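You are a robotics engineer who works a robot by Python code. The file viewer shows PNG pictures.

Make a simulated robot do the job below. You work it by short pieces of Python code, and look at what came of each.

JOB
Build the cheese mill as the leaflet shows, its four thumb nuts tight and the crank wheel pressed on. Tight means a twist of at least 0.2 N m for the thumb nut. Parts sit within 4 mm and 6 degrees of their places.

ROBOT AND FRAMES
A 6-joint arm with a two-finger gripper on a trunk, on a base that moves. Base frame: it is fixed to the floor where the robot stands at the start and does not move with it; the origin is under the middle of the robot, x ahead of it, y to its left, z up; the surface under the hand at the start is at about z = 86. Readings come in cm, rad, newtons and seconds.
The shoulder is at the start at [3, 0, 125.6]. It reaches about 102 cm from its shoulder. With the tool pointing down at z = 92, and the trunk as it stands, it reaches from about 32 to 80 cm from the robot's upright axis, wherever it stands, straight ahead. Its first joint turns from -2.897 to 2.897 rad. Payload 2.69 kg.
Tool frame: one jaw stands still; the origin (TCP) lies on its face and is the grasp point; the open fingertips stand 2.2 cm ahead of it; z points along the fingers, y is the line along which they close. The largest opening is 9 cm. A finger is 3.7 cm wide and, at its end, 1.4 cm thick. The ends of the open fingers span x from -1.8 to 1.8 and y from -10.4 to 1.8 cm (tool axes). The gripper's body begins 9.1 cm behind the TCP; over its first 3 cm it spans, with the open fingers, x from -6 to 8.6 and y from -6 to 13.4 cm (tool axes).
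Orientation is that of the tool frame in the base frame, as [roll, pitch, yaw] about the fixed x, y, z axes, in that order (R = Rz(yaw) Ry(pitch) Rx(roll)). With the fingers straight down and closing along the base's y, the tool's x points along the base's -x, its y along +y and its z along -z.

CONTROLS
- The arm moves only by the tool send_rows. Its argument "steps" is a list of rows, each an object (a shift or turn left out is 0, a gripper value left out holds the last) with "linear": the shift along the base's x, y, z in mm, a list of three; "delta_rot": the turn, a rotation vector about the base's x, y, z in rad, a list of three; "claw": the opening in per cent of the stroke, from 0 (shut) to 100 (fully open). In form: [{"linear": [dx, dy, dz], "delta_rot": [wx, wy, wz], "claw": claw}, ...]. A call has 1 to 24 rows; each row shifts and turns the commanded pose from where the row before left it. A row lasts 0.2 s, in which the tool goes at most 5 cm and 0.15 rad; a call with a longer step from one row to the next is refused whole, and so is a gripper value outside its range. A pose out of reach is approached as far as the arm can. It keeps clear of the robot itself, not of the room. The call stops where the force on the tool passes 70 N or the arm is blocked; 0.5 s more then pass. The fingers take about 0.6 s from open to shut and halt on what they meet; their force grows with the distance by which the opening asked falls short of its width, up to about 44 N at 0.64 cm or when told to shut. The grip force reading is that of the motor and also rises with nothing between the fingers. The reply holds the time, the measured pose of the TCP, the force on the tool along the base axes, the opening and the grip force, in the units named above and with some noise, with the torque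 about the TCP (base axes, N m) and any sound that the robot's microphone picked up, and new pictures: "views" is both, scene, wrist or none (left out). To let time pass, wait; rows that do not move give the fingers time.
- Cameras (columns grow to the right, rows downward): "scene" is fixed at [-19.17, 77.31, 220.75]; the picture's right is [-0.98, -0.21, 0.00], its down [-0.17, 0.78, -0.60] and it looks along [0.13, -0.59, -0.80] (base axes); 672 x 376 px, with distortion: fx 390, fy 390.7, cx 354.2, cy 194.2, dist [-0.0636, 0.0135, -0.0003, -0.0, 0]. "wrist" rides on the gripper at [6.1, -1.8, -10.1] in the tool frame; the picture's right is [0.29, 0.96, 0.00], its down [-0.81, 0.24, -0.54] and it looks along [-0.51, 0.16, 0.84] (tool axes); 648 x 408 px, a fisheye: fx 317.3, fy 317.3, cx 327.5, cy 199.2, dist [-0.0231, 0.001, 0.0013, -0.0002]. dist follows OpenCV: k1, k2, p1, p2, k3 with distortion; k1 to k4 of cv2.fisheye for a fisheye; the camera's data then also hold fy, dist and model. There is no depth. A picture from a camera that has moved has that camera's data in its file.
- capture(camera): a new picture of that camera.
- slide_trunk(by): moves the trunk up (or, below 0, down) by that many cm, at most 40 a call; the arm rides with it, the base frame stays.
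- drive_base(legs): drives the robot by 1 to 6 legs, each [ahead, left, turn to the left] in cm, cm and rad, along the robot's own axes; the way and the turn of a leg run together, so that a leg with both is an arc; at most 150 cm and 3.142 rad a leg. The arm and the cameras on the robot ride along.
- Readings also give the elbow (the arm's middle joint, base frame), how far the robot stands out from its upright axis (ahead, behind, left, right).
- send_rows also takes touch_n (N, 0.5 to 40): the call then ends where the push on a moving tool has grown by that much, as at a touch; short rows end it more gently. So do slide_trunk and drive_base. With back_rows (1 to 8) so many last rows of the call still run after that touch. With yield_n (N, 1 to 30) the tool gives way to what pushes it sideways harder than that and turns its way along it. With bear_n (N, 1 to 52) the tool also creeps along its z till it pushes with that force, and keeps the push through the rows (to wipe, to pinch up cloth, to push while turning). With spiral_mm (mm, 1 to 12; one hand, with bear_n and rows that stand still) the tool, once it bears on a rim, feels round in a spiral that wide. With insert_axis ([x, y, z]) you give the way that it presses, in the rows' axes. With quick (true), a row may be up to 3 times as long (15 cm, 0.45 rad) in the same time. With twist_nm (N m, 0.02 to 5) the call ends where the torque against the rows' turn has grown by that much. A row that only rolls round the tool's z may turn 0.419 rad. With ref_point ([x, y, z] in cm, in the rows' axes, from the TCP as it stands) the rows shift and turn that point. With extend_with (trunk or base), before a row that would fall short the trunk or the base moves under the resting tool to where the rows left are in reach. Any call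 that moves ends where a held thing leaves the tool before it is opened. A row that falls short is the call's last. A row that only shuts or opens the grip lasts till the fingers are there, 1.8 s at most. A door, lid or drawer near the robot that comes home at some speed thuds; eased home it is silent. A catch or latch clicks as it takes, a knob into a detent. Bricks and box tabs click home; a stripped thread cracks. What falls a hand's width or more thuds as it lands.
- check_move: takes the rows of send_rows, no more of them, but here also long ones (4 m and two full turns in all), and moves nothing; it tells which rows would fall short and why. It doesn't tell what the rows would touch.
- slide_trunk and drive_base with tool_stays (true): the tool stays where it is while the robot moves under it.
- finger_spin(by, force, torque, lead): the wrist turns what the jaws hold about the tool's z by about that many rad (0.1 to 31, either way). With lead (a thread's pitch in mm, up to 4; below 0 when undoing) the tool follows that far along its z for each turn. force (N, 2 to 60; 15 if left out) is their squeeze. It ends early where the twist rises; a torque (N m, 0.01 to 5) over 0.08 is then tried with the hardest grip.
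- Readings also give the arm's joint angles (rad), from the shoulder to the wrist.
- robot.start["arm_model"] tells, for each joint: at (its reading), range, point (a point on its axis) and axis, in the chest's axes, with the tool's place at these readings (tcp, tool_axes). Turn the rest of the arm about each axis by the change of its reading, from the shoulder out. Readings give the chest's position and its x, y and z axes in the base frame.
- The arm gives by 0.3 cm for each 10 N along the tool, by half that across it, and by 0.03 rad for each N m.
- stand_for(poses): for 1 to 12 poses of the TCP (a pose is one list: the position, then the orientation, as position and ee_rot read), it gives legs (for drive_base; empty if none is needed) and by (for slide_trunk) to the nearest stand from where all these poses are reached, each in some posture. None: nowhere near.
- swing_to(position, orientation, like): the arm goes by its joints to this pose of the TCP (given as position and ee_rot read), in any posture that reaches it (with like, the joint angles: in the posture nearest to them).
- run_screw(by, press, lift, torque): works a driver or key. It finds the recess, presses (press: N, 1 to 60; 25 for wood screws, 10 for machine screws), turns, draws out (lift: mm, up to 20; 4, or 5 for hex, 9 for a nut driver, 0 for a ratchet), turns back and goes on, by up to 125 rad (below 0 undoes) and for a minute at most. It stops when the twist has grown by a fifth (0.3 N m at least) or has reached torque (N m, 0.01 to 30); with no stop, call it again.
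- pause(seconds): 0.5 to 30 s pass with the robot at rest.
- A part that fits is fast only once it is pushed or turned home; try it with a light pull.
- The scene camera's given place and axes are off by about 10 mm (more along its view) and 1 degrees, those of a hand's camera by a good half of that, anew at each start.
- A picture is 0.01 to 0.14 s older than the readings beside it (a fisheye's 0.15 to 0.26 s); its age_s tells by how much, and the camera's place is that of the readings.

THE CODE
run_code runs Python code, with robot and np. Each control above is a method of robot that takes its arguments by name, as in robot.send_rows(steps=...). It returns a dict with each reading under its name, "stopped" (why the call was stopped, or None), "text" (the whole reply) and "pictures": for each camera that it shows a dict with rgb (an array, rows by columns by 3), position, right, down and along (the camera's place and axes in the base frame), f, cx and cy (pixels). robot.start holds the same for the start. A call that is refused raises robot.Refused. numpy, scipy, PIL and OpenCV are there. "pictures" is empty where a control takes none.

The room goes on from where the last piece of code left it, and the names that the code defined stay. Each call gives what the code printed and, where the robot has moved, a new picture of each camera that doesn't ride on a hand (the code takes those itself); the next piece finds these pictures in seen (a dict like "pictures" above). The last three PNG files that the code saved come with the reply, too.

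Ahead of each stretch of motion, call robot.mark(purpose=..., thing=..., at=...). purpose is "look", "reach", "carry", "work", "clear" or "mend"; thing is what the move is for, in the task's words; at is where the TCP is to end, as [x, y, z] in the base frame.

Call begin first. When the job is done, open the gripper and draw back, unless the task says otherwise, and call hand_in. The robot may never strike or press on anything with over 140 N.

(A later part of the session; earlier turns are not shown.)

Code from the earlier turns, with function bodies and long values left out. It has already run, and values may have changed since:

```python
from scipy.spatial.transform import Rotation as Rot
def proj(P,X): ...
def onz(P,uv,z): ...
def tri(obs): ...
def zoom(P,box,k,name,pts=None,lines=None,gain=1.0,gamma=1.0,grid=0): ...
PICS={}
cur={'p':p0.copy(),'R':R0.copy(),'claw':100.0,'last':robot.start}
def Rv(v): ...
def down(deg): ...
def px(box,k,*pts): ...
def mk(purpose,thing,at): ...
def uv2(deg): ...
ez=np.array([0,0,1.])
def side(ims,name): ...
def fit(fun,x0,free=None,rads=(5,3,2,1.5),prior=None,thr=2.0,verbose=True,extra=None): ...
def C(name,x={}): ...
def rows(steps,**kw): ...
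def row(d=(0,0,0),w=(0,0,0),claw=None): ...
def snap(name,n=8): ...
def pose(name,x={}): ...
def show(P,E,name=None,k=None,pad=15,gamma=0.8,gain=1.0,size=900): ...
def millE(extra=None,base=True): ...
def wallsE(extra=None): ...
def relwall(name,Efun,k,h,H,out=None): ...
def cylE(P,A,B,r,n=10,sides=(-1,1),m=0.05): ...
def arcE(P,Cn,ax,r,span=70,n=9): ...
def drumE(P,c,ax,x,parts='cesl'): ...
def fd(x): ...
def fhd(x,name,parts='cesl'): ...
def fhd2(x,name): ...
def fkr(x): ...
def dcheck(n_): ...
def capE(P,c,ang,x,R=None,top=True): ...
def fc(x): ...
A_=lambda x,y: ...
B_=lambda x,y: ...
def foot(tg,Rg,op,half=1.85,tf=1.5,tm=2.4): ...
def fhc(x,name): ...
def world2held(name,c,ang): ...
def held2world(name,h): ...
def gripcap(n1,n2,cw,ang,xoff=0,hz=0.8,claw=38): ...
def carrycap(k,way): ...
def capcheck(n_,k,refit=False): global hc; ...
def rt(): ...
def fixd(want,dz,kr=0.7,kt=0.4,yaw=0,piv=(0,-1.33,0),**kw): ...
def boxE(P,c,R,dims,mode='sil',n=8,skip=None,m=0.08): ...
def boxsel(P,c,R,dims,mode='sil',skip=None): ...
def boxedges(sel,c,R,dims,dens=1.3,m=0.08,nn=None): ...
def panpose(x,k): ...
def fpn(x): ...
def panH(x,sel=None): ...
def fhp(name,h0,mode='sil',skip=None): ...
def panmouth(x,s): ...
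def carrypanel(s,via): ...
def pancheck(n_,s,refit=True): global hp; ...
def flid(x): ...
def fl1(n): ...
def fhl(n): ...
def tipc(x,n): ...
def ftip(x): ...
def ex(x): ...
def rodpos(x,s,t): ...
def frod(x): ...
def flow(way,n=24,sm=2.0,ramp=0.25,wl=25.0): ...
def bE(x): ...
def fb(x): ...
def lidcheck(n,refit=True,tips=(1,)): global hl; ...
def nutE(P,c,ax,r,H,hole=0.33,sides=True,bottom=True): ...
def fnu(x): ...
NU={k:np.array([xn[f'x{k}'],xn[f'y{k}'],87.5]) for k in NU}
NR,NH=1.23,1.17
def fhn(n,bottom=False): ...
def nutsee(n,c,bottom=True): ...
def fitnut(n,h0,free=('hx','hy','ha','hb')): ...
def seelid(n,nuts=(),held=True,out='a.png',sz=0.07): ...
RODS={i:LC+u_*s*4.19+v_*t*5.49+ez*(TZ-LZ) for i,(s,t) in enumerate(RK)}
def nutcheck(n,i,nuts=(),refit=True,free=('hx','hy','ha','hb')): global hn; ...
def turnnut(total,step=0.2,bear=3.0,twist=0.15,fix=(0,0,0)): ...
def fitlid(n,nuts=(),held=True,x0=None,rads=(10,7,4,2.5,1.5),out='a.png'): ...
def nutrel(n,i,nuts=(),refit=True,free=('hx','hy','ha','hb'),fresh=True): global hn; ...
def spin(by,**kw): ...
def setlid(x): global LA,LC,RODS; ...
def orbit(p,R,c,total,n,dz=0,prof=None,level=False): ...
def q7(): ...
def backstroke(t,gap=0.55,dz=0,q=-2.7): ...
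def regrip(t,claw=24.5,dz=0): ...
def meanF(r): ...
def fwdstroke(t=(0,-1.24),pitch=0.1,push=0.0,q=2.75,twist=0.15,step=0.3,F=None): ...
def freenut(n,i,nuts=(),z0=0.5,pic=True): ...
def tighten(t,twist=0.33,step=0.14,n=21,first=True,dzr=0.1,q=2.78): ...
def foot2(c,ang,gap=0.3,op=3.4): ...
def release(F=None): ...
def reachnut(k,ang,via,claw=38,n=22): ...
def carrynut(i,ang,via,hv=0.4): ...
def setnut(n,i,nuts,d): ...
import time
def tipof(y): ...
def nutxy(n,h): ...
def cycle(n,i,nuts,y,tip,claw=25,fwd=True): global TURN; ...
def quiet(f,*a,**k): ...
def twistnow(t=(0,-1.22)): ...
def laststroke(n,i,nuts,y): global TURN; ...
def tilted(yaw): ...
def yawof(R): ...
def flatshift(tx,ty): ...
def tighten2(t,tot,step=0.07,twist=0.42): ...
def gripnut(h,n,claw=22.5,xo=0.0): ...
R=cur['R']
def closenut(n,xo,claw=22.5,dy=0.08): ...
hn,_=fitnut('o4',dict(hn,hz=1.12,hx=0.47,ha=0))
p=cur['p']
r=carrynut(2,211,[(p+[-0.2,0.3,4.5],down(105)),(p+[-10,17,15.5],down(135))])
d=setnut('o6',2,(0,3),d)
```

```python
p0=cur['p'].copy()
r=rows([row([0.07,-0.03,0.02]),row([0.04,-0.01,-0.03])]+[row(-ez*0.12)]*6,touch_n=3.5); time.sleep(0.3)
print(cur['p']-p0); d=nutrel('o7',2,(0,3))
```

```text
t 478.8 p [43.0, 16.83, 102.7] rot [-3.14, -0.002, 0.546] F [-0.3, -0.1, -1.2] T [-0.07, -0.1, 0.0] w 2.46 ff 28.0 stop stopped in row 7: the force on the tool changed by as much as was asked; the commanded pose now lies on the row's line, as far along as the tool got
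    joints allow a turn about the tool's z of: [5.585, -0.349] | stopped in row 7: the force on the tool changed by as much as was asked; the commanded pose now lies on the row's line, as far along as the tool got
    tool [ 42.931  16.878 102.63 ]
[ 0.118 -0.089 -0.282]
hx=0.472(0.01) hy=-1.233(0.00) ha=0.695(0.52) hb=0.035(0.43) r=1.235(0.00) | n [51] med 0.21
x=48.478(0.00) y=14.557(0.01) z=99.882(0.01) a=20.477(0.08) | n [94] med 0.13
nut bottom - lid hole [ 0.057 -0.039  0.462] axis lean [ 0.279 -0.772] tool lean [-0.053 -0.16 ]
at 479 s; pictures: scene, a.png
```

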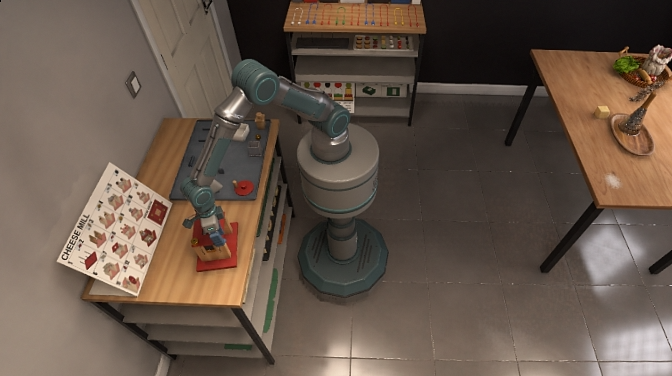

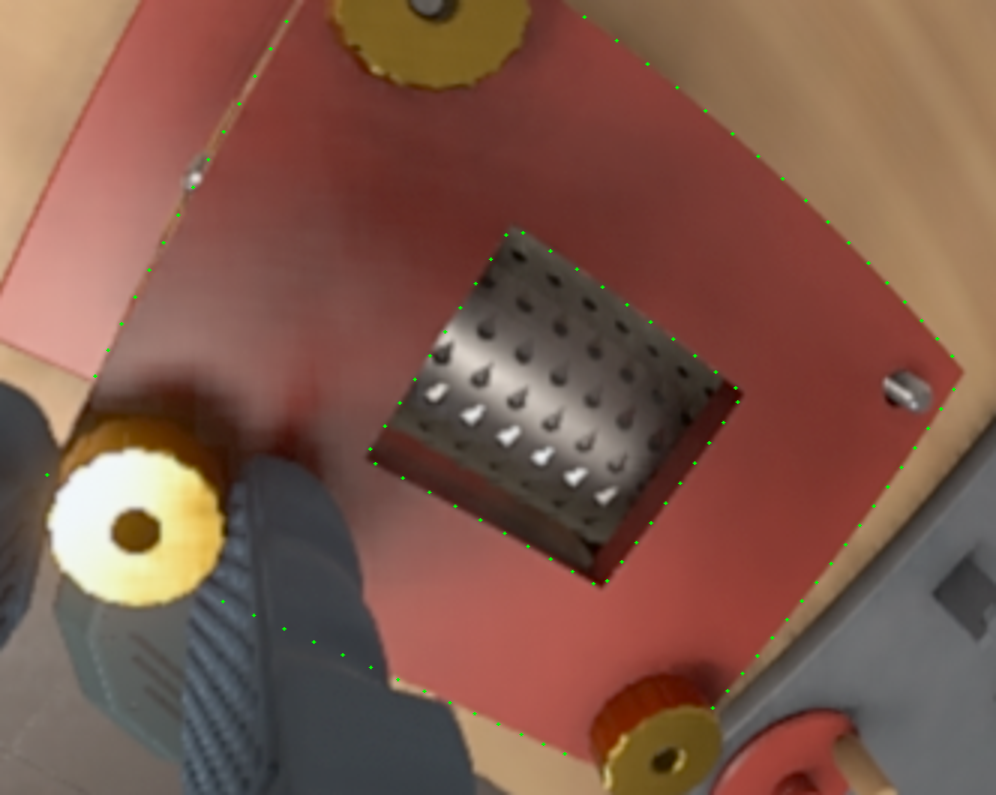

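```python
mk('work','thumb nut',RODS[2]+ez*1.6)
q0=q7(); r=quiet(fwdstroke,t=(hn['hx'],-1.24),push=0.08,q=2.8,twist=0.2,F=np.zeros(3)); TURN=q7()-q0
y=quiet(freenut,'o8',2,(0,3),0.36); assert not r['stopped'] and y['h']<0.45
for k,tip in enumerate((0.27,0.21,0.2)):
    r,y=quiet(cycle,f'o{9+k}',2,(0,3),y,tip); print('TURN',TURN)
    if r['stopped']: break
```

```text
t 483.6 p [43.88, 17.44, 102.62] rot [-3.137, -0.008, 1.357] F [-1.7, 0.2, 2.0] T [0.01, -0.03, 0.01] w 2.46 ff 27.9 stop None
    mean force: [-0.81, -0.01, 1.76] 
    twist about nut 0.004
  nut top in tool [ 0.517 -1.263  1.063] fixed tip over lid 0.47 nut gap 0.44
t 487.7 p [43.73, 16.79, 102.6] rot [-3.14, 0.007, 0.64] F [-0.4, -0.8, 0.7] T [0.03, -0.04, 0.01] w 3.54 ff 0.2 stop None
    mean force: [-0.15, 0.43, 0.0] 
  nut top in tool [-0.015 -1.782  1.149] fixed tip over lid 0.48 nut gap 0.36
t 489.3 p [43.5, 17.3, 102.44] rot [3.139, 0.006, 0.641] F [-1.1, 0.7, 0.4] T [0.0, -0.04, 0.03] w 2.43 ff 12.5 stop None
    mean force: [-0.3, -0.96, 0.74] 
  nut top in tool [ 0.031 -1.242  0.977] fixed tip over lid 0.28 nut gap 0.33
t 494.2 p [44.07, 17.9, 102.4] rot [3.141, 0.007, 1.358] F [2.3, -3.2, 0.1] T [-0.06, -0.07, 0.02] w 2.43 ff 11.8 stop None
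    mean force: [2.2, -2.26, 0.29] 
    twist about nut -0.001
  nut top in tool [ 0.084 -1.248  0.894] fixed tip over lid 0.22 nut gap 0.35
TURN 11.026
t 498.3 p [43.95, 16.84, 102.39] rot [-3.138, 0.0, 0.667] F [0.1, 0.1, -1.0] T [0.02, -0.01, 0.0] w 3.55 ff 0.0 stop None
    mean force: [0.01, 0.07, -0.16] 
  nut top in tool [-0.033 -1.847  1.108] fixed tip over lid 0.31 nut gap 0.24
t 499.9 p [43.47, 17.21, 102.43] rot [3.139, -0.004, 0.666] F [-0.9, -0.7, 0.9] T [-0.05, -0.07, 0.01] w 2.48 ff 17.0 stop None
    mean force: [-0.39, -1.66, 1.38] 
  nut top in tool [ 0.075 -1.257  0.992] fixed tip over lid 0.23 nut gap 0.26
t 504.8 p [43.93, 17.98, 102.35] rot [-3.141, -0.001, 1.36] F [-0.3, -3.2, -0.9] T [0.02, -0.04, 0.03] w 2.48 ff 16.8 stop None
    mean force: [-0.13, -2.21, -0.33] 
    twist about nut 0.003
  nut top in tool [ 0.117 -1.27   0.896] fixed tip over lid 0.13 nut gap 0.27
TURN 16.606
t 508.9 p [43.66, 16.78, 102.51] rot [3.141, 0.001, 0.65] F [-0.3, 0.3, 0.5] T [0.01, -0.01, 0.02] w 3.61 ff 0.0 stop None
    mean force: [0.45, -0.34, 0.01] 
  nut top in tool [ 0.011 -1.745  1.182] fixed tip over lid 0.32 nut gap 0.17
t 510.4 p [43.53, 17.26, 102.23] rot [-3.14, 0.001, 0.649] F [-1.6, 1.5, 1.3] T [-0.09, -0.07, 0.01] w 2.45 ff 16.3 stop None
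    mean force: [-1.79, 1.49, 1.02] 
  nut top in tool [-0.097 -1.26   1.083] fixed tip over lid 0.22 nut gap 0.17
t 515.7 p [43.89, 18.14, 102.32] rot [3.139, -0.008, 1.351] F [6.2, 2.8, 0.2] T [0.06, -0.21, -0.05] w 2.43 ff 14.8 stop None
    mean force: [6.31, 2.92, 0.45] 
    twist about nut -0.002
  nut top in tool [-0.149 -1.243  0.965] fixed tip over lid 0.16 nut gap 0.22
TURN 22.197000000000003
at 516 s; pictures: scene, a.png
```

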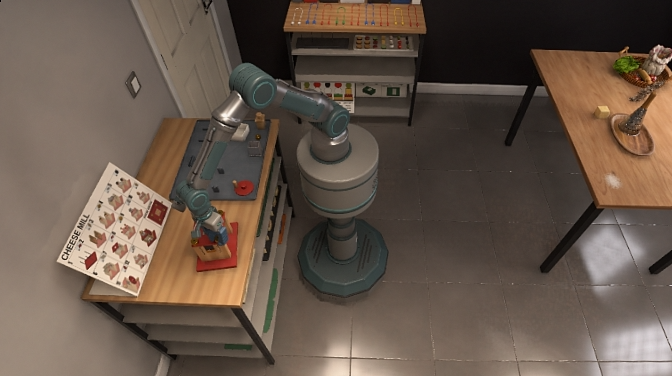

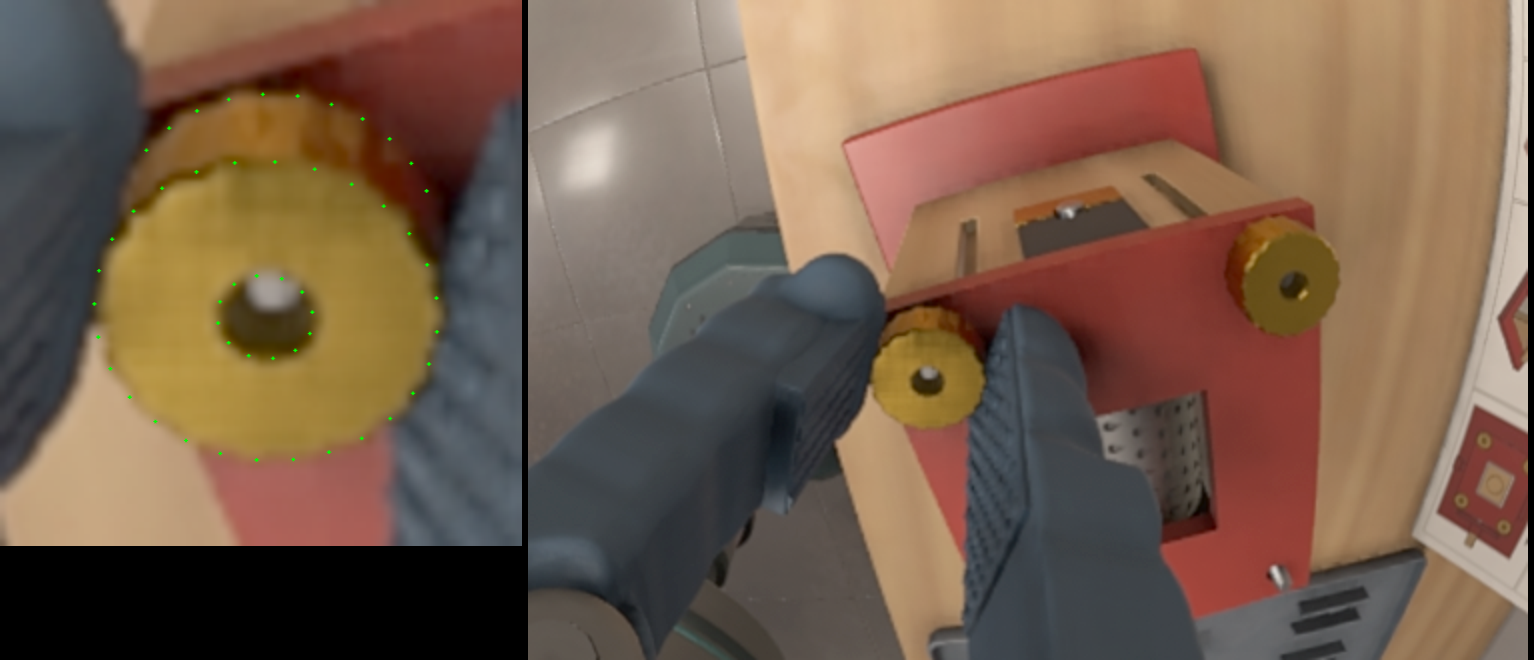

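```python
def lastgrip(n,i,nuts,y,tip=0.17,tilt=4.0):
    F=meanF(cur['last']); t=y['t'][:2]+(cur['R'].T@F)[:2]/35; h=max(0.43-TURN/2/np.pi*0.1,0)
    backstroke(t,dz=max(0,0.25-tipof(y)),q=-2.78); y1=freenut(n+'a',i,nuts,h,pic=False)
    assert abs(y1['t'][0])<0.55 and -2.3<y1['t'][1]<-1.28
    p,R=cur['p'],cur['R']; yw=yawof(R); Rt=down(yw)@Rv(np.radians([-tilt,0,0])); nc=p+R@y1['t']
    pt=nc+uv2(yw)[1]*1.26-Rt@[0,0,1.1]; pt[2]=p[2]+tip-tipof(y1)
    d=pt-p; w=Rot.from_matrix(Rt@R.T).as_rotvec()
    rows([row(d*0.5,w*0.6),row(d*0.5,w*0.4,claw=31.5),row(claw=0),row(),row(),row()])
    y2=freenut(n+'c',i,nuts,h); return y2,np.array([y2['t'][0],-1.21,1.0])
y,tn=quiet(lastgrip,'o12',2,(0,3),y)
q0=q7(); r,T=tighten2(tn,3.0,0.14,twist=0.33); TURN+=q7()-q0; print(TURN)
```

```text
t 520.0 p [43.89, 16.75, 102.43] rot [-3.136, 0.01, 0.662] F [-0.6, 0.1, 0.2] T [0.03, 0.0, 0.0] w 3.51 ff 0.1 stop None
    mean force: [-0.02, 0.0, 0.13] 
  nut top in tool [-0.038 -1.816  1.222] fixed tip over lid 0.25 nut gap 0.07
t 522.1 p [43.3, 17.39, 102.36] rot [3.065, -0.002, 0.665] F [0.0, 3.1, 1.1] T [-0.1, -0.11, -0.02] w 2.41 ff 44.3 stop None
    mean force: [-0.07, 1.57, 0.57] 
  nut top in tool [ 0.04  -1.205  1.012] fixed tip over lid 0.19 nut gap 0.12
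t 527.0 p [41.91, 19.18, 102.27] rot [3.069, 0.0, -2.336] F [-1.0, 1.4, 1.4] T [0.08, 0.09, 0.04] w 2.41 ff 43.8 stop None
    mean force: [-1.33, 2.06, 1.51] | joints allow a turn about the tool's z of: [2.793, -3.142]
    tool [ 42.01   19.101 102.245]
    turned 2.831 q7 0.143 twist about nut 0.035
25.028000000000002
at 527 s; pictures: scene, a.png
```

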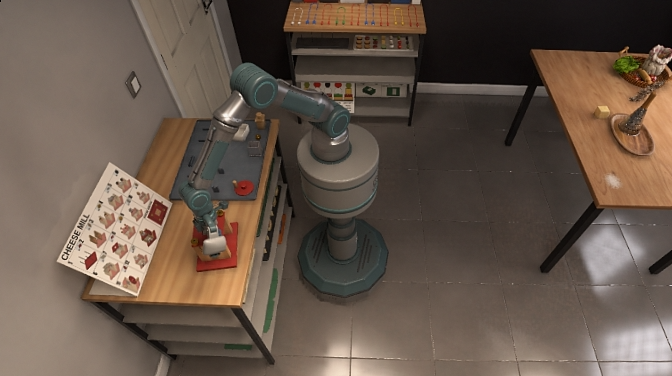

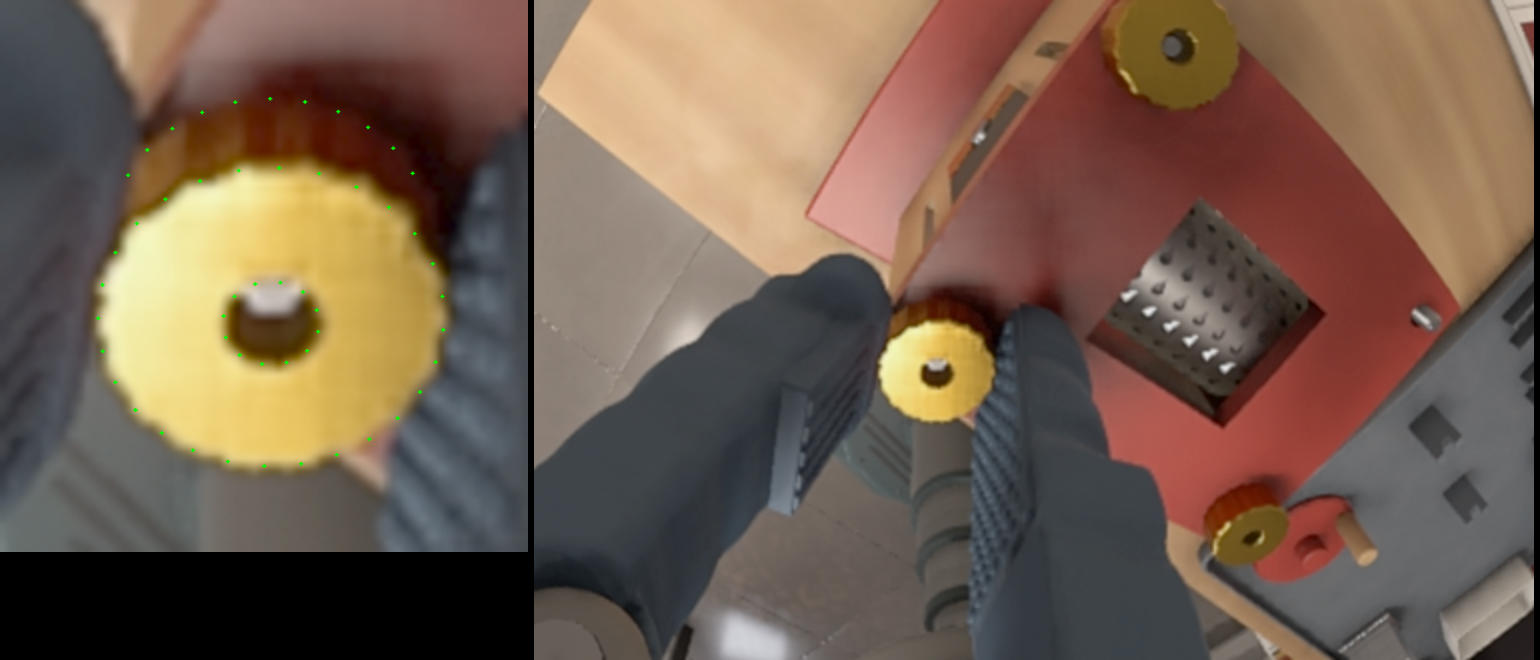

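```python
q0=q7(); r,T=tighten2(tn,1.3,0.11,twist=0.3); TURN+=q7()-q0; print(TURN)
if not r['stopped'] and T<0.1:
    q0=q7(); r,T=tighten2(tn,min(1.2,2.8-q7()),0.1,twist=0.3); TURN+=q7()-q0; print(TURN)
y=freenut('o13',2,(0,3),0.0)
```

```text
t 532.1 p [43.44, 19.32, 102.19] rot [3.066, -0.006, 2.658] F [-0.4, -1.6, 1.4] T [0.13, -0.05, -0.12] w 2.41 ff 43.8 stop stopped in row 13: the torque grew by the amount asked; the commanded pose is now the measured one
    joints allow a turn about the tool's z of: [1.396, -4.363] | stopped in row 13: the torque grew by the amount asked; the commanded pose is now the measured one
    tool [ 43.402  19.277 102.222]
    turned 1.36 q7 1.503 twist about nut -0.125
26.388
x=48.627(0.01) y=14.686(0.01) z=99.931(0.01) a=20.381(0.09) | n [65] med 0.15
dx=-0.008(0.02) dy=-0.038(0.01) h=0.090(0.03) | n [41] med 0.34
  nut top in tool [ 0.109 -1.197  0.945] fixed tip over lid 0.09 nut gap 0.09
at 532 s; pictures: scene, a.png
```

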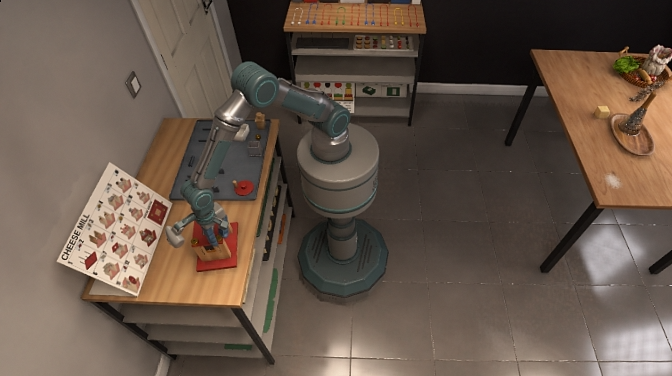

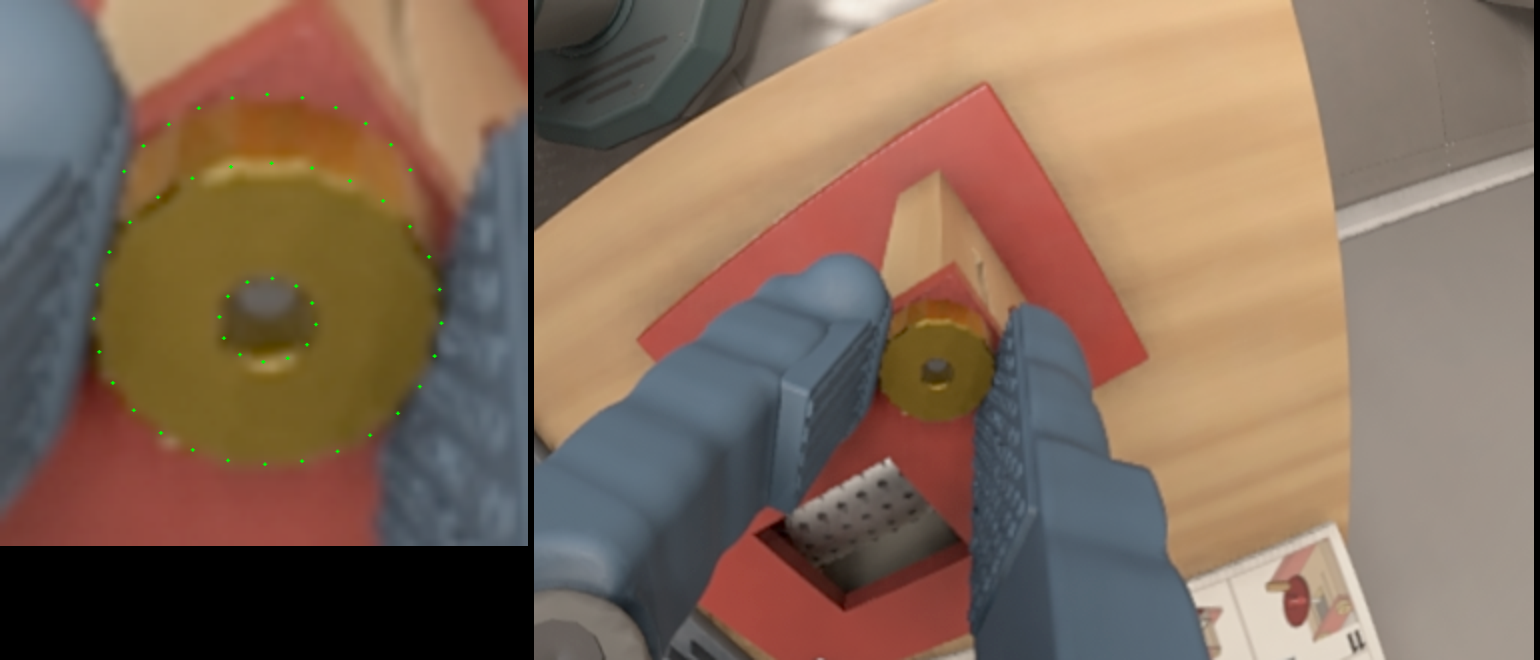

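```python
import inspect
print(cur['p'],q7(),tn)
```

```text
[ 43.402  19.277 102.222] 1.503 [ 0.04 -1.21  1.  ]
at 532 s; pictures: none, as the robot has not moved
```

```python
mk('work','thumb nut',cur['p'])
r,T=tighten2(tn,0.2,0.05,twist=0.42)
```

```text
t 534.1 p [43.51, 19.12, 102.34] rot [3.066, -0.005, 2.477] F [-2.7, 2.8, 1.0] T [-0.01, 0.01, 0.26] w 2.41 ff 43.8 stop None
    mean force: [-1.0, 2.29, 1.17] | joints allow a turn about the tool's z of: [1.222, -4.712]
    tool [ 43.506  19.073 102.235]
    turned 0.2 q7 1.703 twist about nut 0.285
at 534 s; pictures: scene
```

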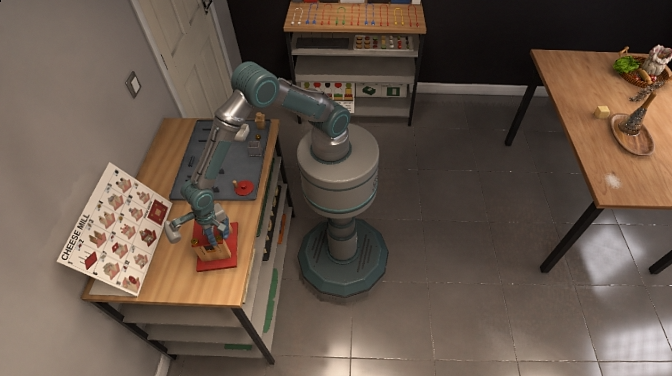

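```python
r=rows(release())
p=cur['p'].copy(); print(p,np.degrees(yawof(cur['R'])) if abs(yawof(cur['R']))<7 else yawof(cur['R']),q7(),NU[4])
```

```text
t 535.8 p [43.78, 19.31, 103.85] rot [3.064, 0.0, 2.466] F [-0.8, 0.8, -0.5] T [0.0, 0.01, 0.02] w 3.42 ff 0.0 stop None
    joints allow a turn about the tool's z of: [1.222, -4.712]
    tool [ 43.789  19.343 103.828]
[ 43.789  19.343 103.828] -38.66156033160265 1.723 [ 54.876 -45.686  87.5  ]
at 536 s; pictures: scene
```

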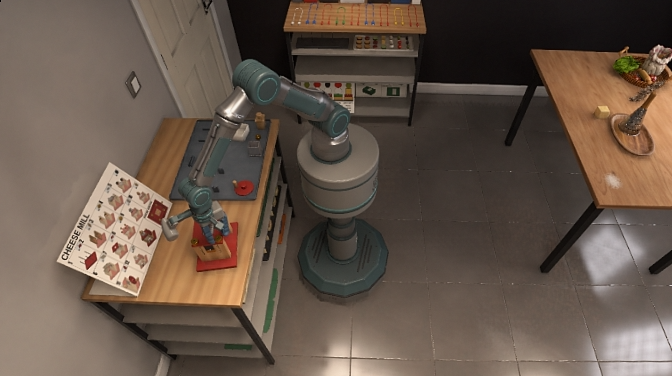

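```python
p=cur['p'].copy()
r=reachnut(4,102,[(p+[1,-3,2.5],down(-20),38),(NU[4]+[0,11,12],down(88),38)])
h=nutsee('q1',NU[4]); print(h)
```

```text
flow max step 3.96 max turn 0.193
every row is in reach True
t 541.3 p [53.43, -46.24, 91.2] rot [-3.139, -0.005, -1.364] F [-0.4, -0.4, 0.6] T [-0.04, 0.01, 0.01] w 3.42 ff 0.0 stop None
    mean force: [-0.07, 0.04, 0.2] | joints allow a turn about the tool's z of: [5.061, -0.873]
    tool [ 53.385 -46.224  91.116]
hx=-0.089(0.02) hy=-1.563(0.01) hz=3.546(0.04) | n [47] med 0.38
{'hx': -0.08875699142757204, 'hy': -1.5629328597217393, 'hz': 3.5460266669079643, 'ha': 0, 'hb': 0, 'hc': 0}
at 541 s; pictures: scene, a.png
```

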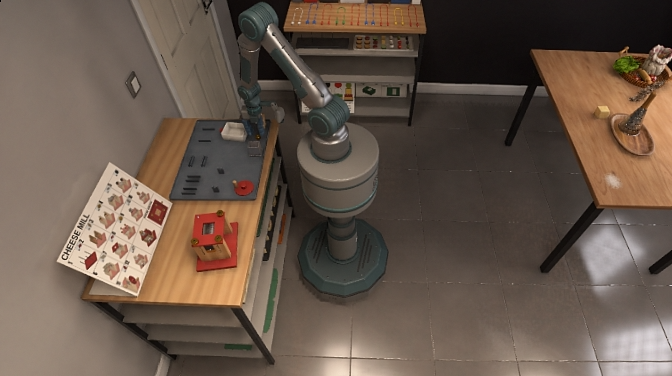

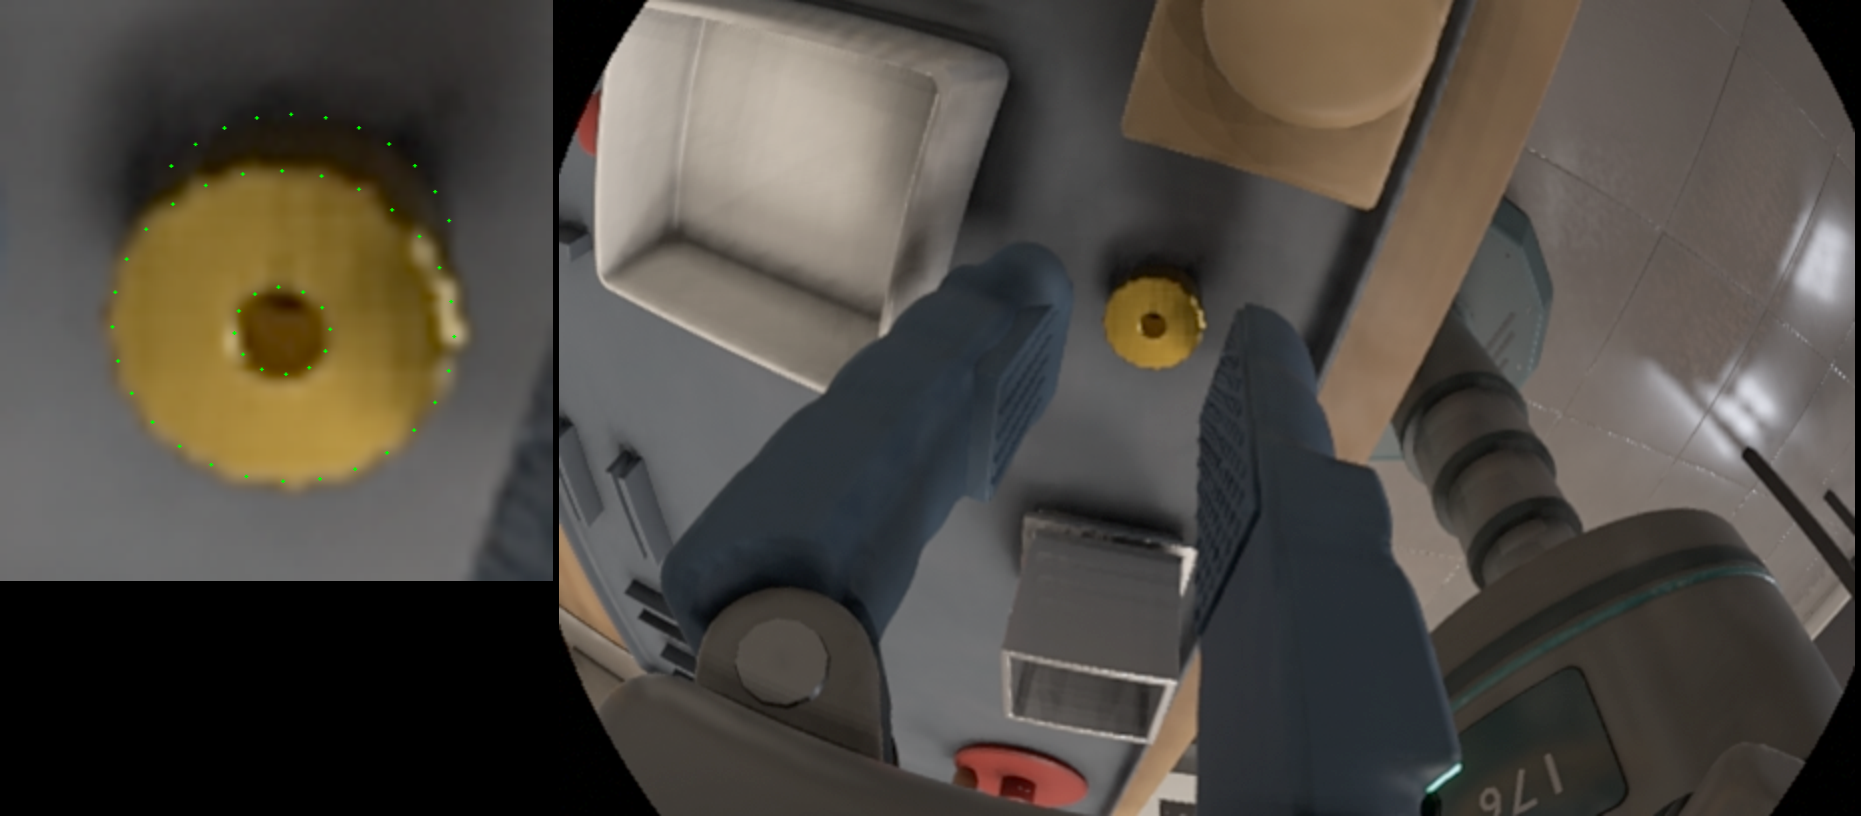

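```python
c=np.array([55,-53,92.0])
good=[]
for n in PICS:
    try:
        P=C(n); q=proj(P,c[None])[0] if True else None
        if 10<q[0]<638 and 10<q[1]<398 and (c-P['position'])@P['along']>0: good.append((n,np.round(q),np.round(P['position'],1)))
    except Exception as e: pass
for g in good: print(g)
```

```text
('w0', array([119., 140.]), array([ 37.3, -31.8, 123.2]))
('m7', array([ 28., 297.]), array([ 40.6,  11.4, 113.7]))
('m8', array([ 28., 297.]), array([ 40.6,  11.4, 113.7]))
('m9', array([ 28., 296.]), array([ 40.6,  11.4, 113.7]))
('m14', array([598., 321.]), array([ 53. ,  11.1, 113.3]))
('m15', array([599., 318.]), array([ 52.4,  11.5, 113.3]))
('m17a', array([596., 324.]), array([ 52.9,  10.8, 113.2]))
('m18a', array([601., 318.]), array([ 52.9,  10.9, 112.9]))
('m18c', array([602., 317.]), array([ 52.5,  11.4, 113.2]))
('m19a', array([599., 320.]), array([ 52.9,  11. , 113. ]))
('m19c', array([600., 317.]), array([ 52.4,  11.4, 113.2]))
('m20a', array([599., 319.]), array([ 52.8,  10.9, 113.1]))
('m20c', array([600., 316.]), array([ 52.6,  11.5, 112.9]))
('m20b', array([630., 288.]), array([ 53. ,  10.7, 113. ]))
('m23', array([ 26., 295.]), array([ 40.7,  11.3, 112.9]))
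('n3', array([574., 356.]), array([ 56.2,  24.8, 114.2]))
('n4', array([576., 357.]), array([ 56.2,  25. , 113.5]))
('n6a', array([546., 376.]), array([ 56.3,  25.3, 113.4]))
('n6c', array([548., 376.]), array([ 55.9,  25.5, 113.1]))
('n7a', array([548., 375.]), array([ 56.1,  25.1, 113.1]))
('n7c', array([549., 376.]), array([ 55.7,  25.6, 113.1]))
('n8a', array([546., 377.]), array([ 55.9,  25. , 113.2]))
('n8c', array([548., 377.]), array([ 55.8,  25.6, 113.1]))
('n9a', array([546., 377.]), array([ 56.2,  25. , 113.1]))
('n9c', array([548., 373.]), array([ 55.9,  25.7, 113.1]))
('n15', array([ 55., 364.]), array([ 44.9,  25.3, 112.8]))
('o1', array([618., 307.]), array([ 85.5, -55.9, 101.9]))
('o3', array([628., 316.]), array([ 86. , -55.5, 100.5]))
('o4', array([630., 317.]), array([ 86. , -55.5, 100.2]))
('o5', array([587., 345.]), array([ 48. ,  22.1, 114.2]))
('o6', array([589., 346.]), array([ 47.6,  22.1, 113.7]))
('o7', array([586., 348.]), array([ 47.7,  22.1, 113.4]))
('o9a', array([559., 366.]), array([ 48. ,  22.6, 113.3]))
('o9c', array([559., 365.]), array([ 47.7,  23.1, 113.1]))
('o10a', array([552., 373.]), array([ 48. ,  22.6, 113.2]))
('o10c', array([553., 371.]), array([ 47.5,  23.1, 113.2]))
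('o11a', array([556., 368.]), array([ 47.9,  22.6, 113.2]))
('o11c', array([558., 369.]), array([ 47.7,  23. , 113.1]))
('o12a', array([553., 370.]), array([ 48.1,  22.6, 113.1]))
('o12c', array([545., 355.]), array([ 46.9,  23.8, 113. ]))
('q1', array([387.,  37.]), array([ 56.8, -52.4, 101.9]))
at 541 s; pictures: none, as the robot has not moved
```

```python
a=zoom(C('w0'),(70,90,170,190),7,None,gamma=0.8); b=zoom(C('q1'),(270,0,470,130),5,None,gamma=0.8)
side([a,b],'a.png')
side([zoom(C('o1'),(580,270,648,350),8,None,gamma=0.7),zoom(C('o5'),(555,315,625,385),8,None,gamma=0.7),zoom(C('m14'),(565,290,635,360),8,None,gamma=0.7)],'b.png')
print([n for n in PICS if n.startswith('s')])
```

```text
[]
at 541 s; pictures: a.png, b.png
```

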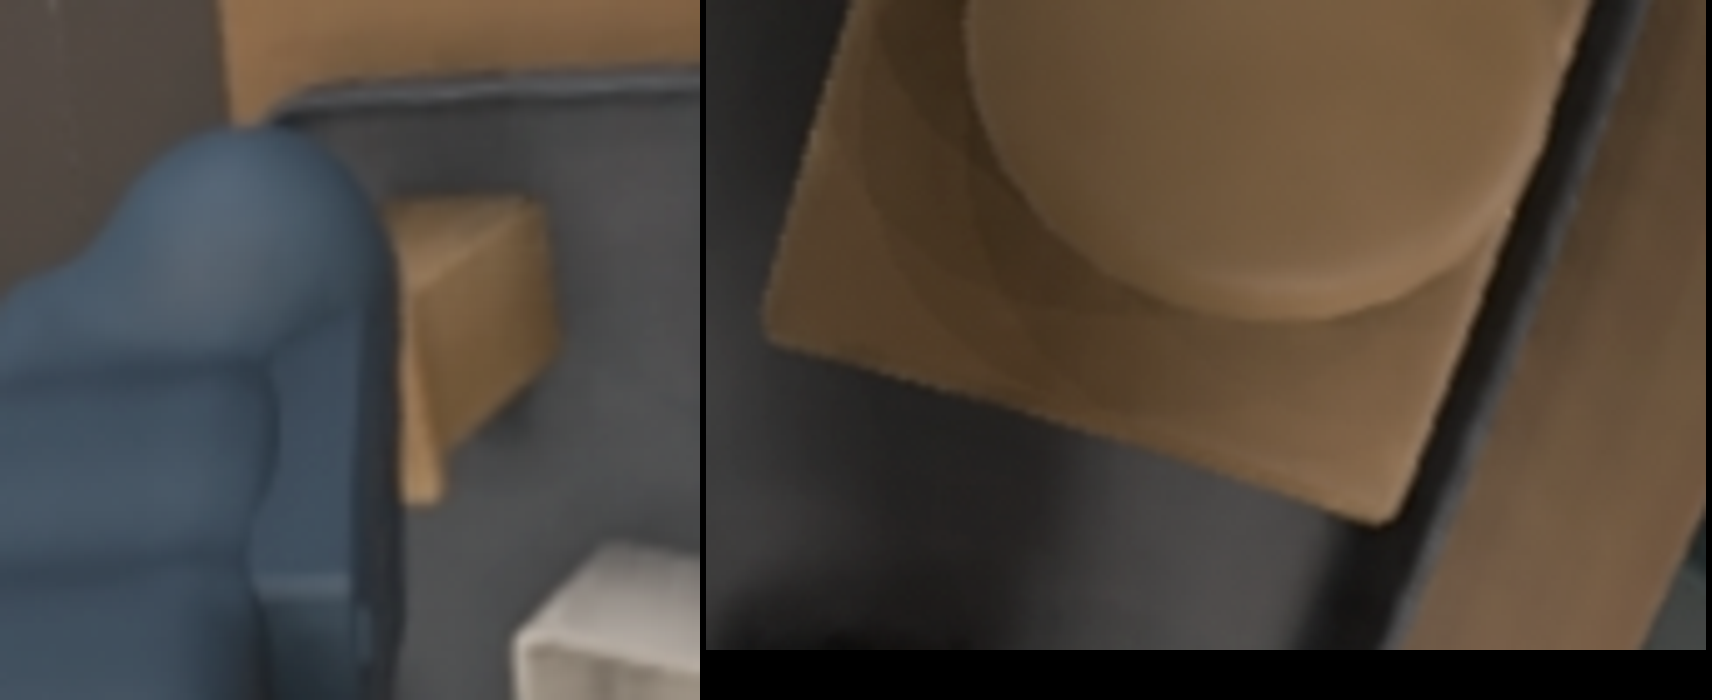

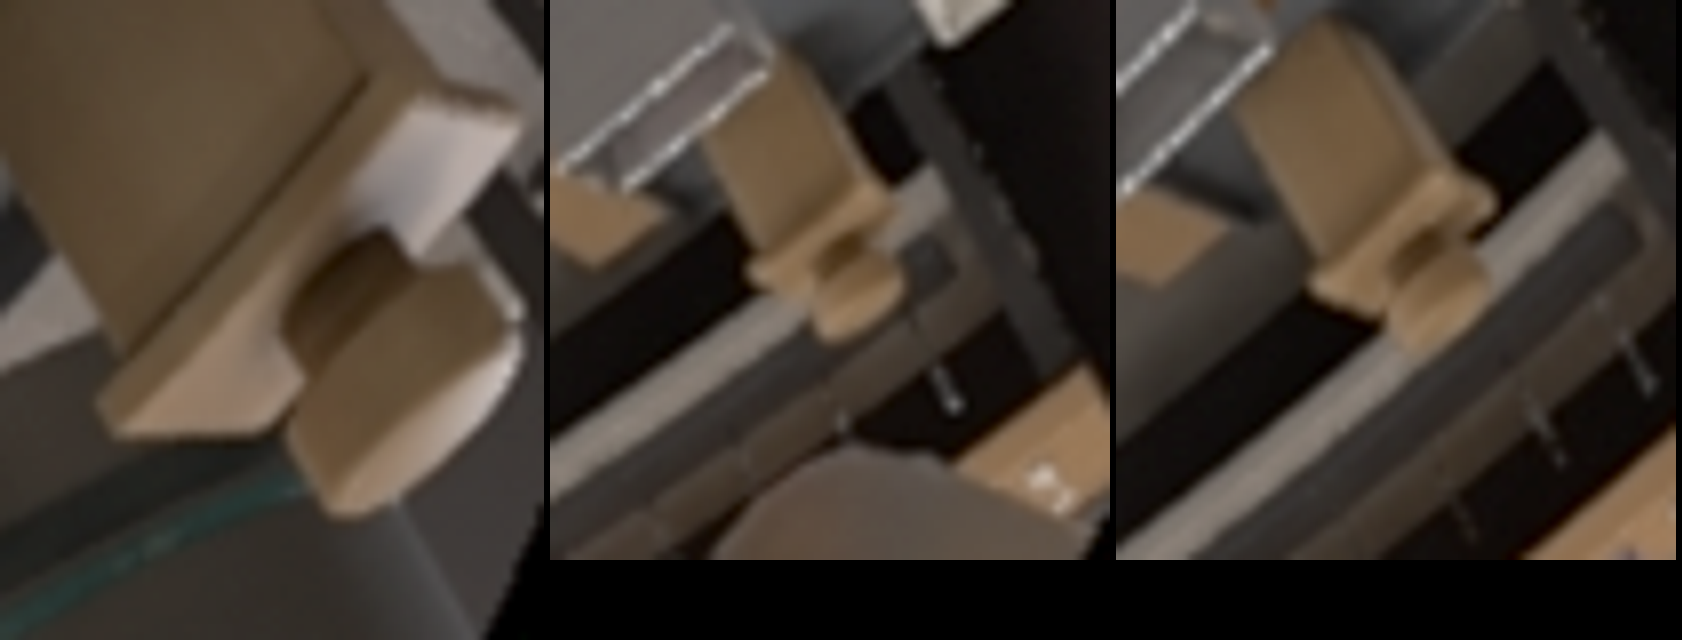

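```python
Q=C('q1');O=C('o1')
qa,qb=px((270,0),5,(59,340),(679,525))
oa,ob,oc=px((580,270),8,(120,435),(420,95),(520,125))
for q_ in (qa,qb):
  for o_ in (oa,ob,oc): print(tri([(Q,q_),(O,o_)]))
print(tri([(Q,px((270,0),5,(560,30))[0]),(O,px((580,270),8,(435,420))[0])]))
```

```text
(array([ 57.347, -50.667,  92.359]), [array([ 0.7, -1.1]), array([-0.3,  0.4])])
(array([ 57.436, -53.113,  92.514]), [array([ 36.7, -73.2]), array([-16.6,  24.4])])
(array([ 57.411, -53.561,  93.72 ]), [array([ 45. , -91.7]), array([-18.5,  27.4])])
(array([ 53.056, -50.63 ,  90.913]), [array([-12.4,  13.9]), array([ 5.3, -4.7])])
(array([ 53.011, -53.377,  90.723]), [array([ 27. , -47.6]), array([-13.1,  17. ])])
(array([ 53.642, -53.84 ,  92.334]), [array([ 34.5, -64.6]), array([-15.5,  20.7])])
(array([ 55.93 , -53.513,  94.528]), [array([ 1.8, -2.2]), array([-0.6,  0.5])])
at 541 s; pictures: none, as the robot has not moved
```

```python
R=cur['R']; d=R@[h['hx'],h['hy']+NR+0.17,0]; D=h['hz']-(2.2-NH)
r=rows([row(d*0.55-ez*D*0.2,claw=34),row(d*0.45-ez*D*0.2),row(-ez*D*0.23),row(-ez*D*0.22)]+[row(-ez*0.15)]*5,touch_n=2.5)
print(cur['p'])
assert r['stopped'] and cur['p'][2]<88.75
hn=closenut('q2',0.0,dy=0.12); print(hn)
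```

```text
t 542.8 p [53.58, -45.99, 89.7] rot [-3.14, -0.003, -1.364] F [0.5, 0.2, -0.3] T [0.0, 0.03, 0.01] w 3.09 ff 0.1 stop stopped in row 4: the force on the tool changed by as much as was asked; the commanded pose now lies on the row's line, as far along as the tool got
    joints allow a turn about the tool's z of: [5.061, -0.873] | stopped in row 4: the force on the tool changed by as much as was asked; the commanded pose now lies on the row's line, as far along as the tool got
    tool [ 53.587 -45.91   89.666]
[ 53.587 -45.91   89.666]
Traceback (most recent call last):
  File "code212", line 4, in <module>
    assert r['stopped'] and cur['p'][2]<88.75
           ^^^^^^^^^^^^^^^^^^^^^^^^^^^^^^^^^^
AssertionError
at 543 s; pictures: scene
```

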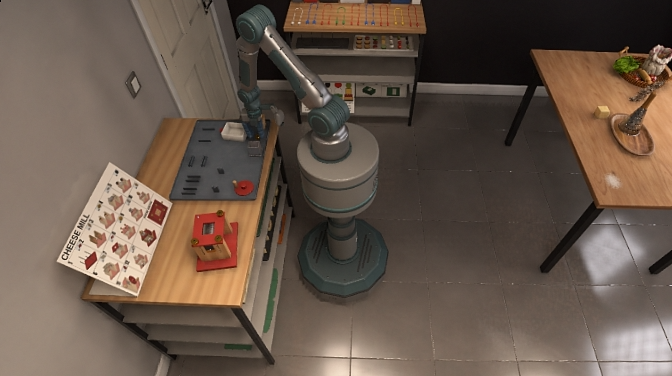

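```python
h=nutsee('q2',NU[4]); print(h)
```

```text
hx=0.187(0.02) hy=-1.364(0.01) hz=2.189(0.04) | n [42] med 0.3
{'hx': 0.18673321386736552, 'hy': -1.3643091023132219, 'hz': 2.189308265354047, 'ha': 0, 'hb': 0, 'hc': 0}
at 543 s; pictures: a.png
```

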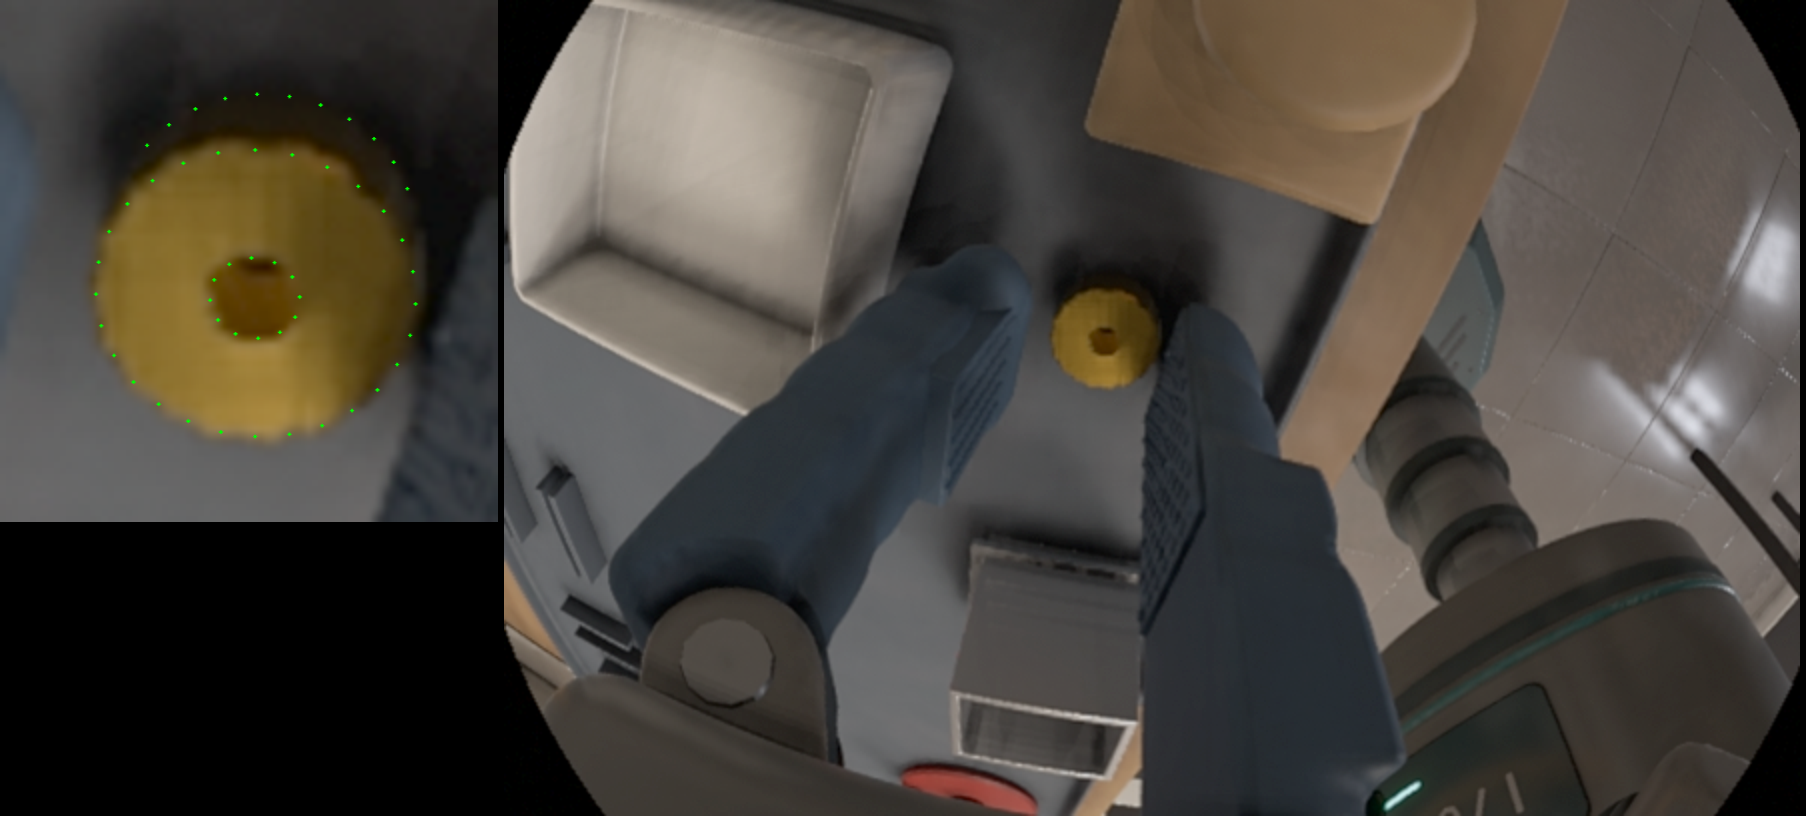

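```python
P=C('q2'); im=zoom(P,(290,90,480,260),6,'a.png',gamma=0.55)
for u in px((0,0),2,(1370-504,226),(1283-504,430),(1345-504,228),(1300-504,340)):
    print(onz(P,u,88.0),onz(P,u,86.33))
p,R=pose('q2'); print([p+R@[sx*1.85,y,2.0] for sx in(-1,1) for y in (0,1.4)])
```

```text
[[ 51.425 -51.198  88.   ]] [[ 50.681 -51.075  86.33 ]]
[[ 50.209 -45.987  88.   ]] [[ 49.302 -45.166  86.33 ]]
[[ 51.872 -50.865  88.   ]] [[ 51.188 -50.697  86.33 ]]
[[ 51.248 -48.192  88.   ]] [[ 50.48  -47.666  86.33 ]]
[array([ 53.208, -44.105,  87.661]), array([ 51.838, -44.392,  87.661]), array([ 53.968, -47.726,  87.67 ]), array([ 52.598, -48.013,  87.67 ])]
at 543 s; pictures: a.png
```

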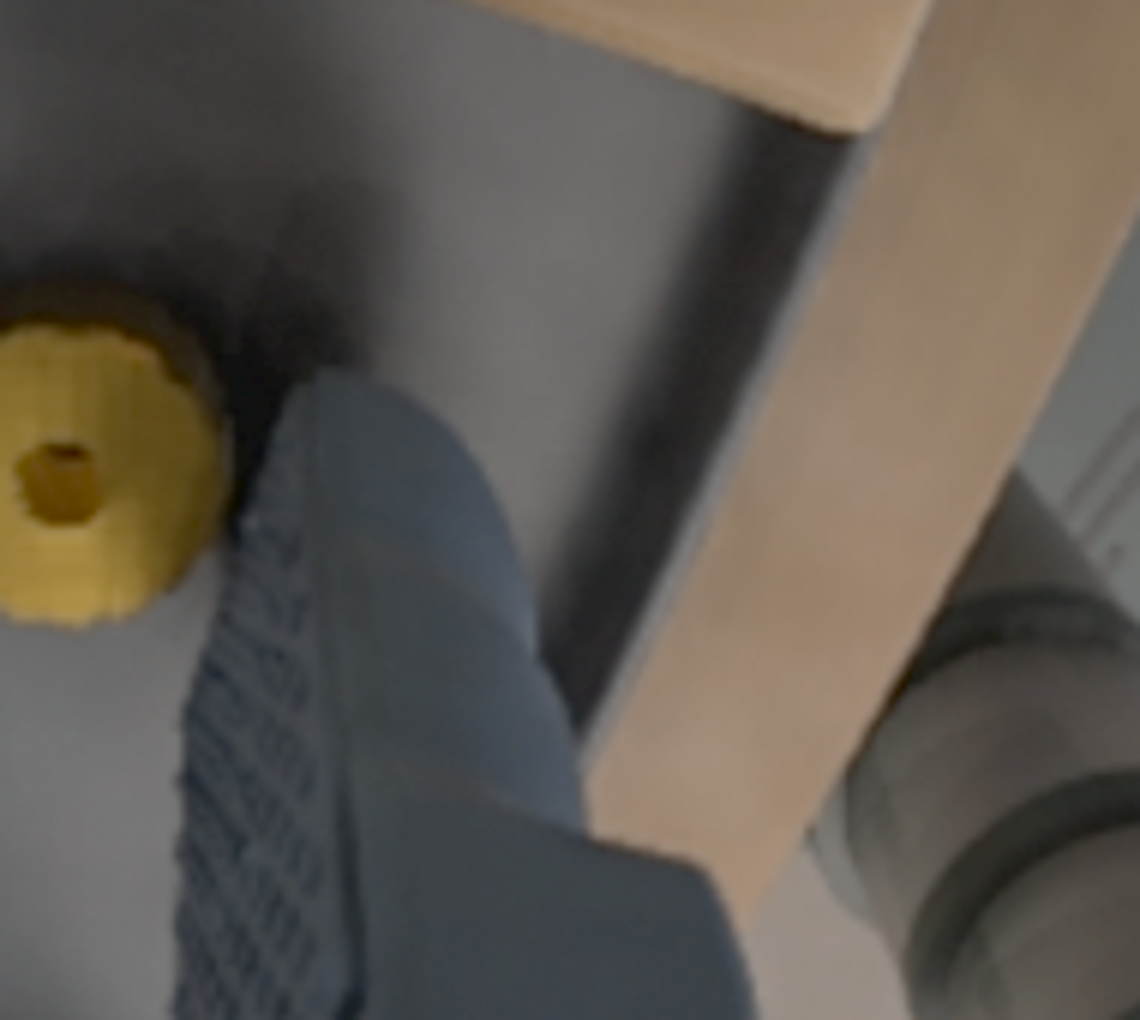

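```python
R=cur['R']; d=R@[0.12,0.2,0]
r=rows([row(d*0.6+ez*0.04,claw=35),row(d*0.4-ez*0.04),row(-ez*0.3),row(-ez*0.35)]+[row(-ez*0.15)]*6,touch_n=2.5)
print(cur['p'])
assert r['stopped'] and cur['p'][2]<88.75
h=nutsee('q2b',NU[4]); print(h)
```

```text
t 545.4 p [53.2, -46.08, 88.65] rot [3.141, -0.001, -1.366] F [0.4, 0.6, 1.3] T [0.03, 0.02, 0.0] w 3.09 ff 0.1 stop stopped in row 10: the force on the tool changed by as much as was asked; the commanded pose now lies on the row's line, as far along as the tool got
    joints allow a turn about the tool's z of: [5.061, -0.873] | stopped in row 10: the force on the tool changed by as much as was asked; the commanded pose now lies on the row's line, as far along as the tool got
    tool [ 53.222 -46.102  88.609]
[ 53.222 -46.102  88.609]
hx=0.102(0.02) hy=-1.716(0.01) hz=1.104(0.03) | n [45] med 0.36
{'hx': 0.10233563511906868, 'hy': -1.7161576376448628, 'hz': 1.1036641938280327, 'ha': 0, 'hb': 0, 'hc': 0}
at 545 s; pictures: scene, a.png
```

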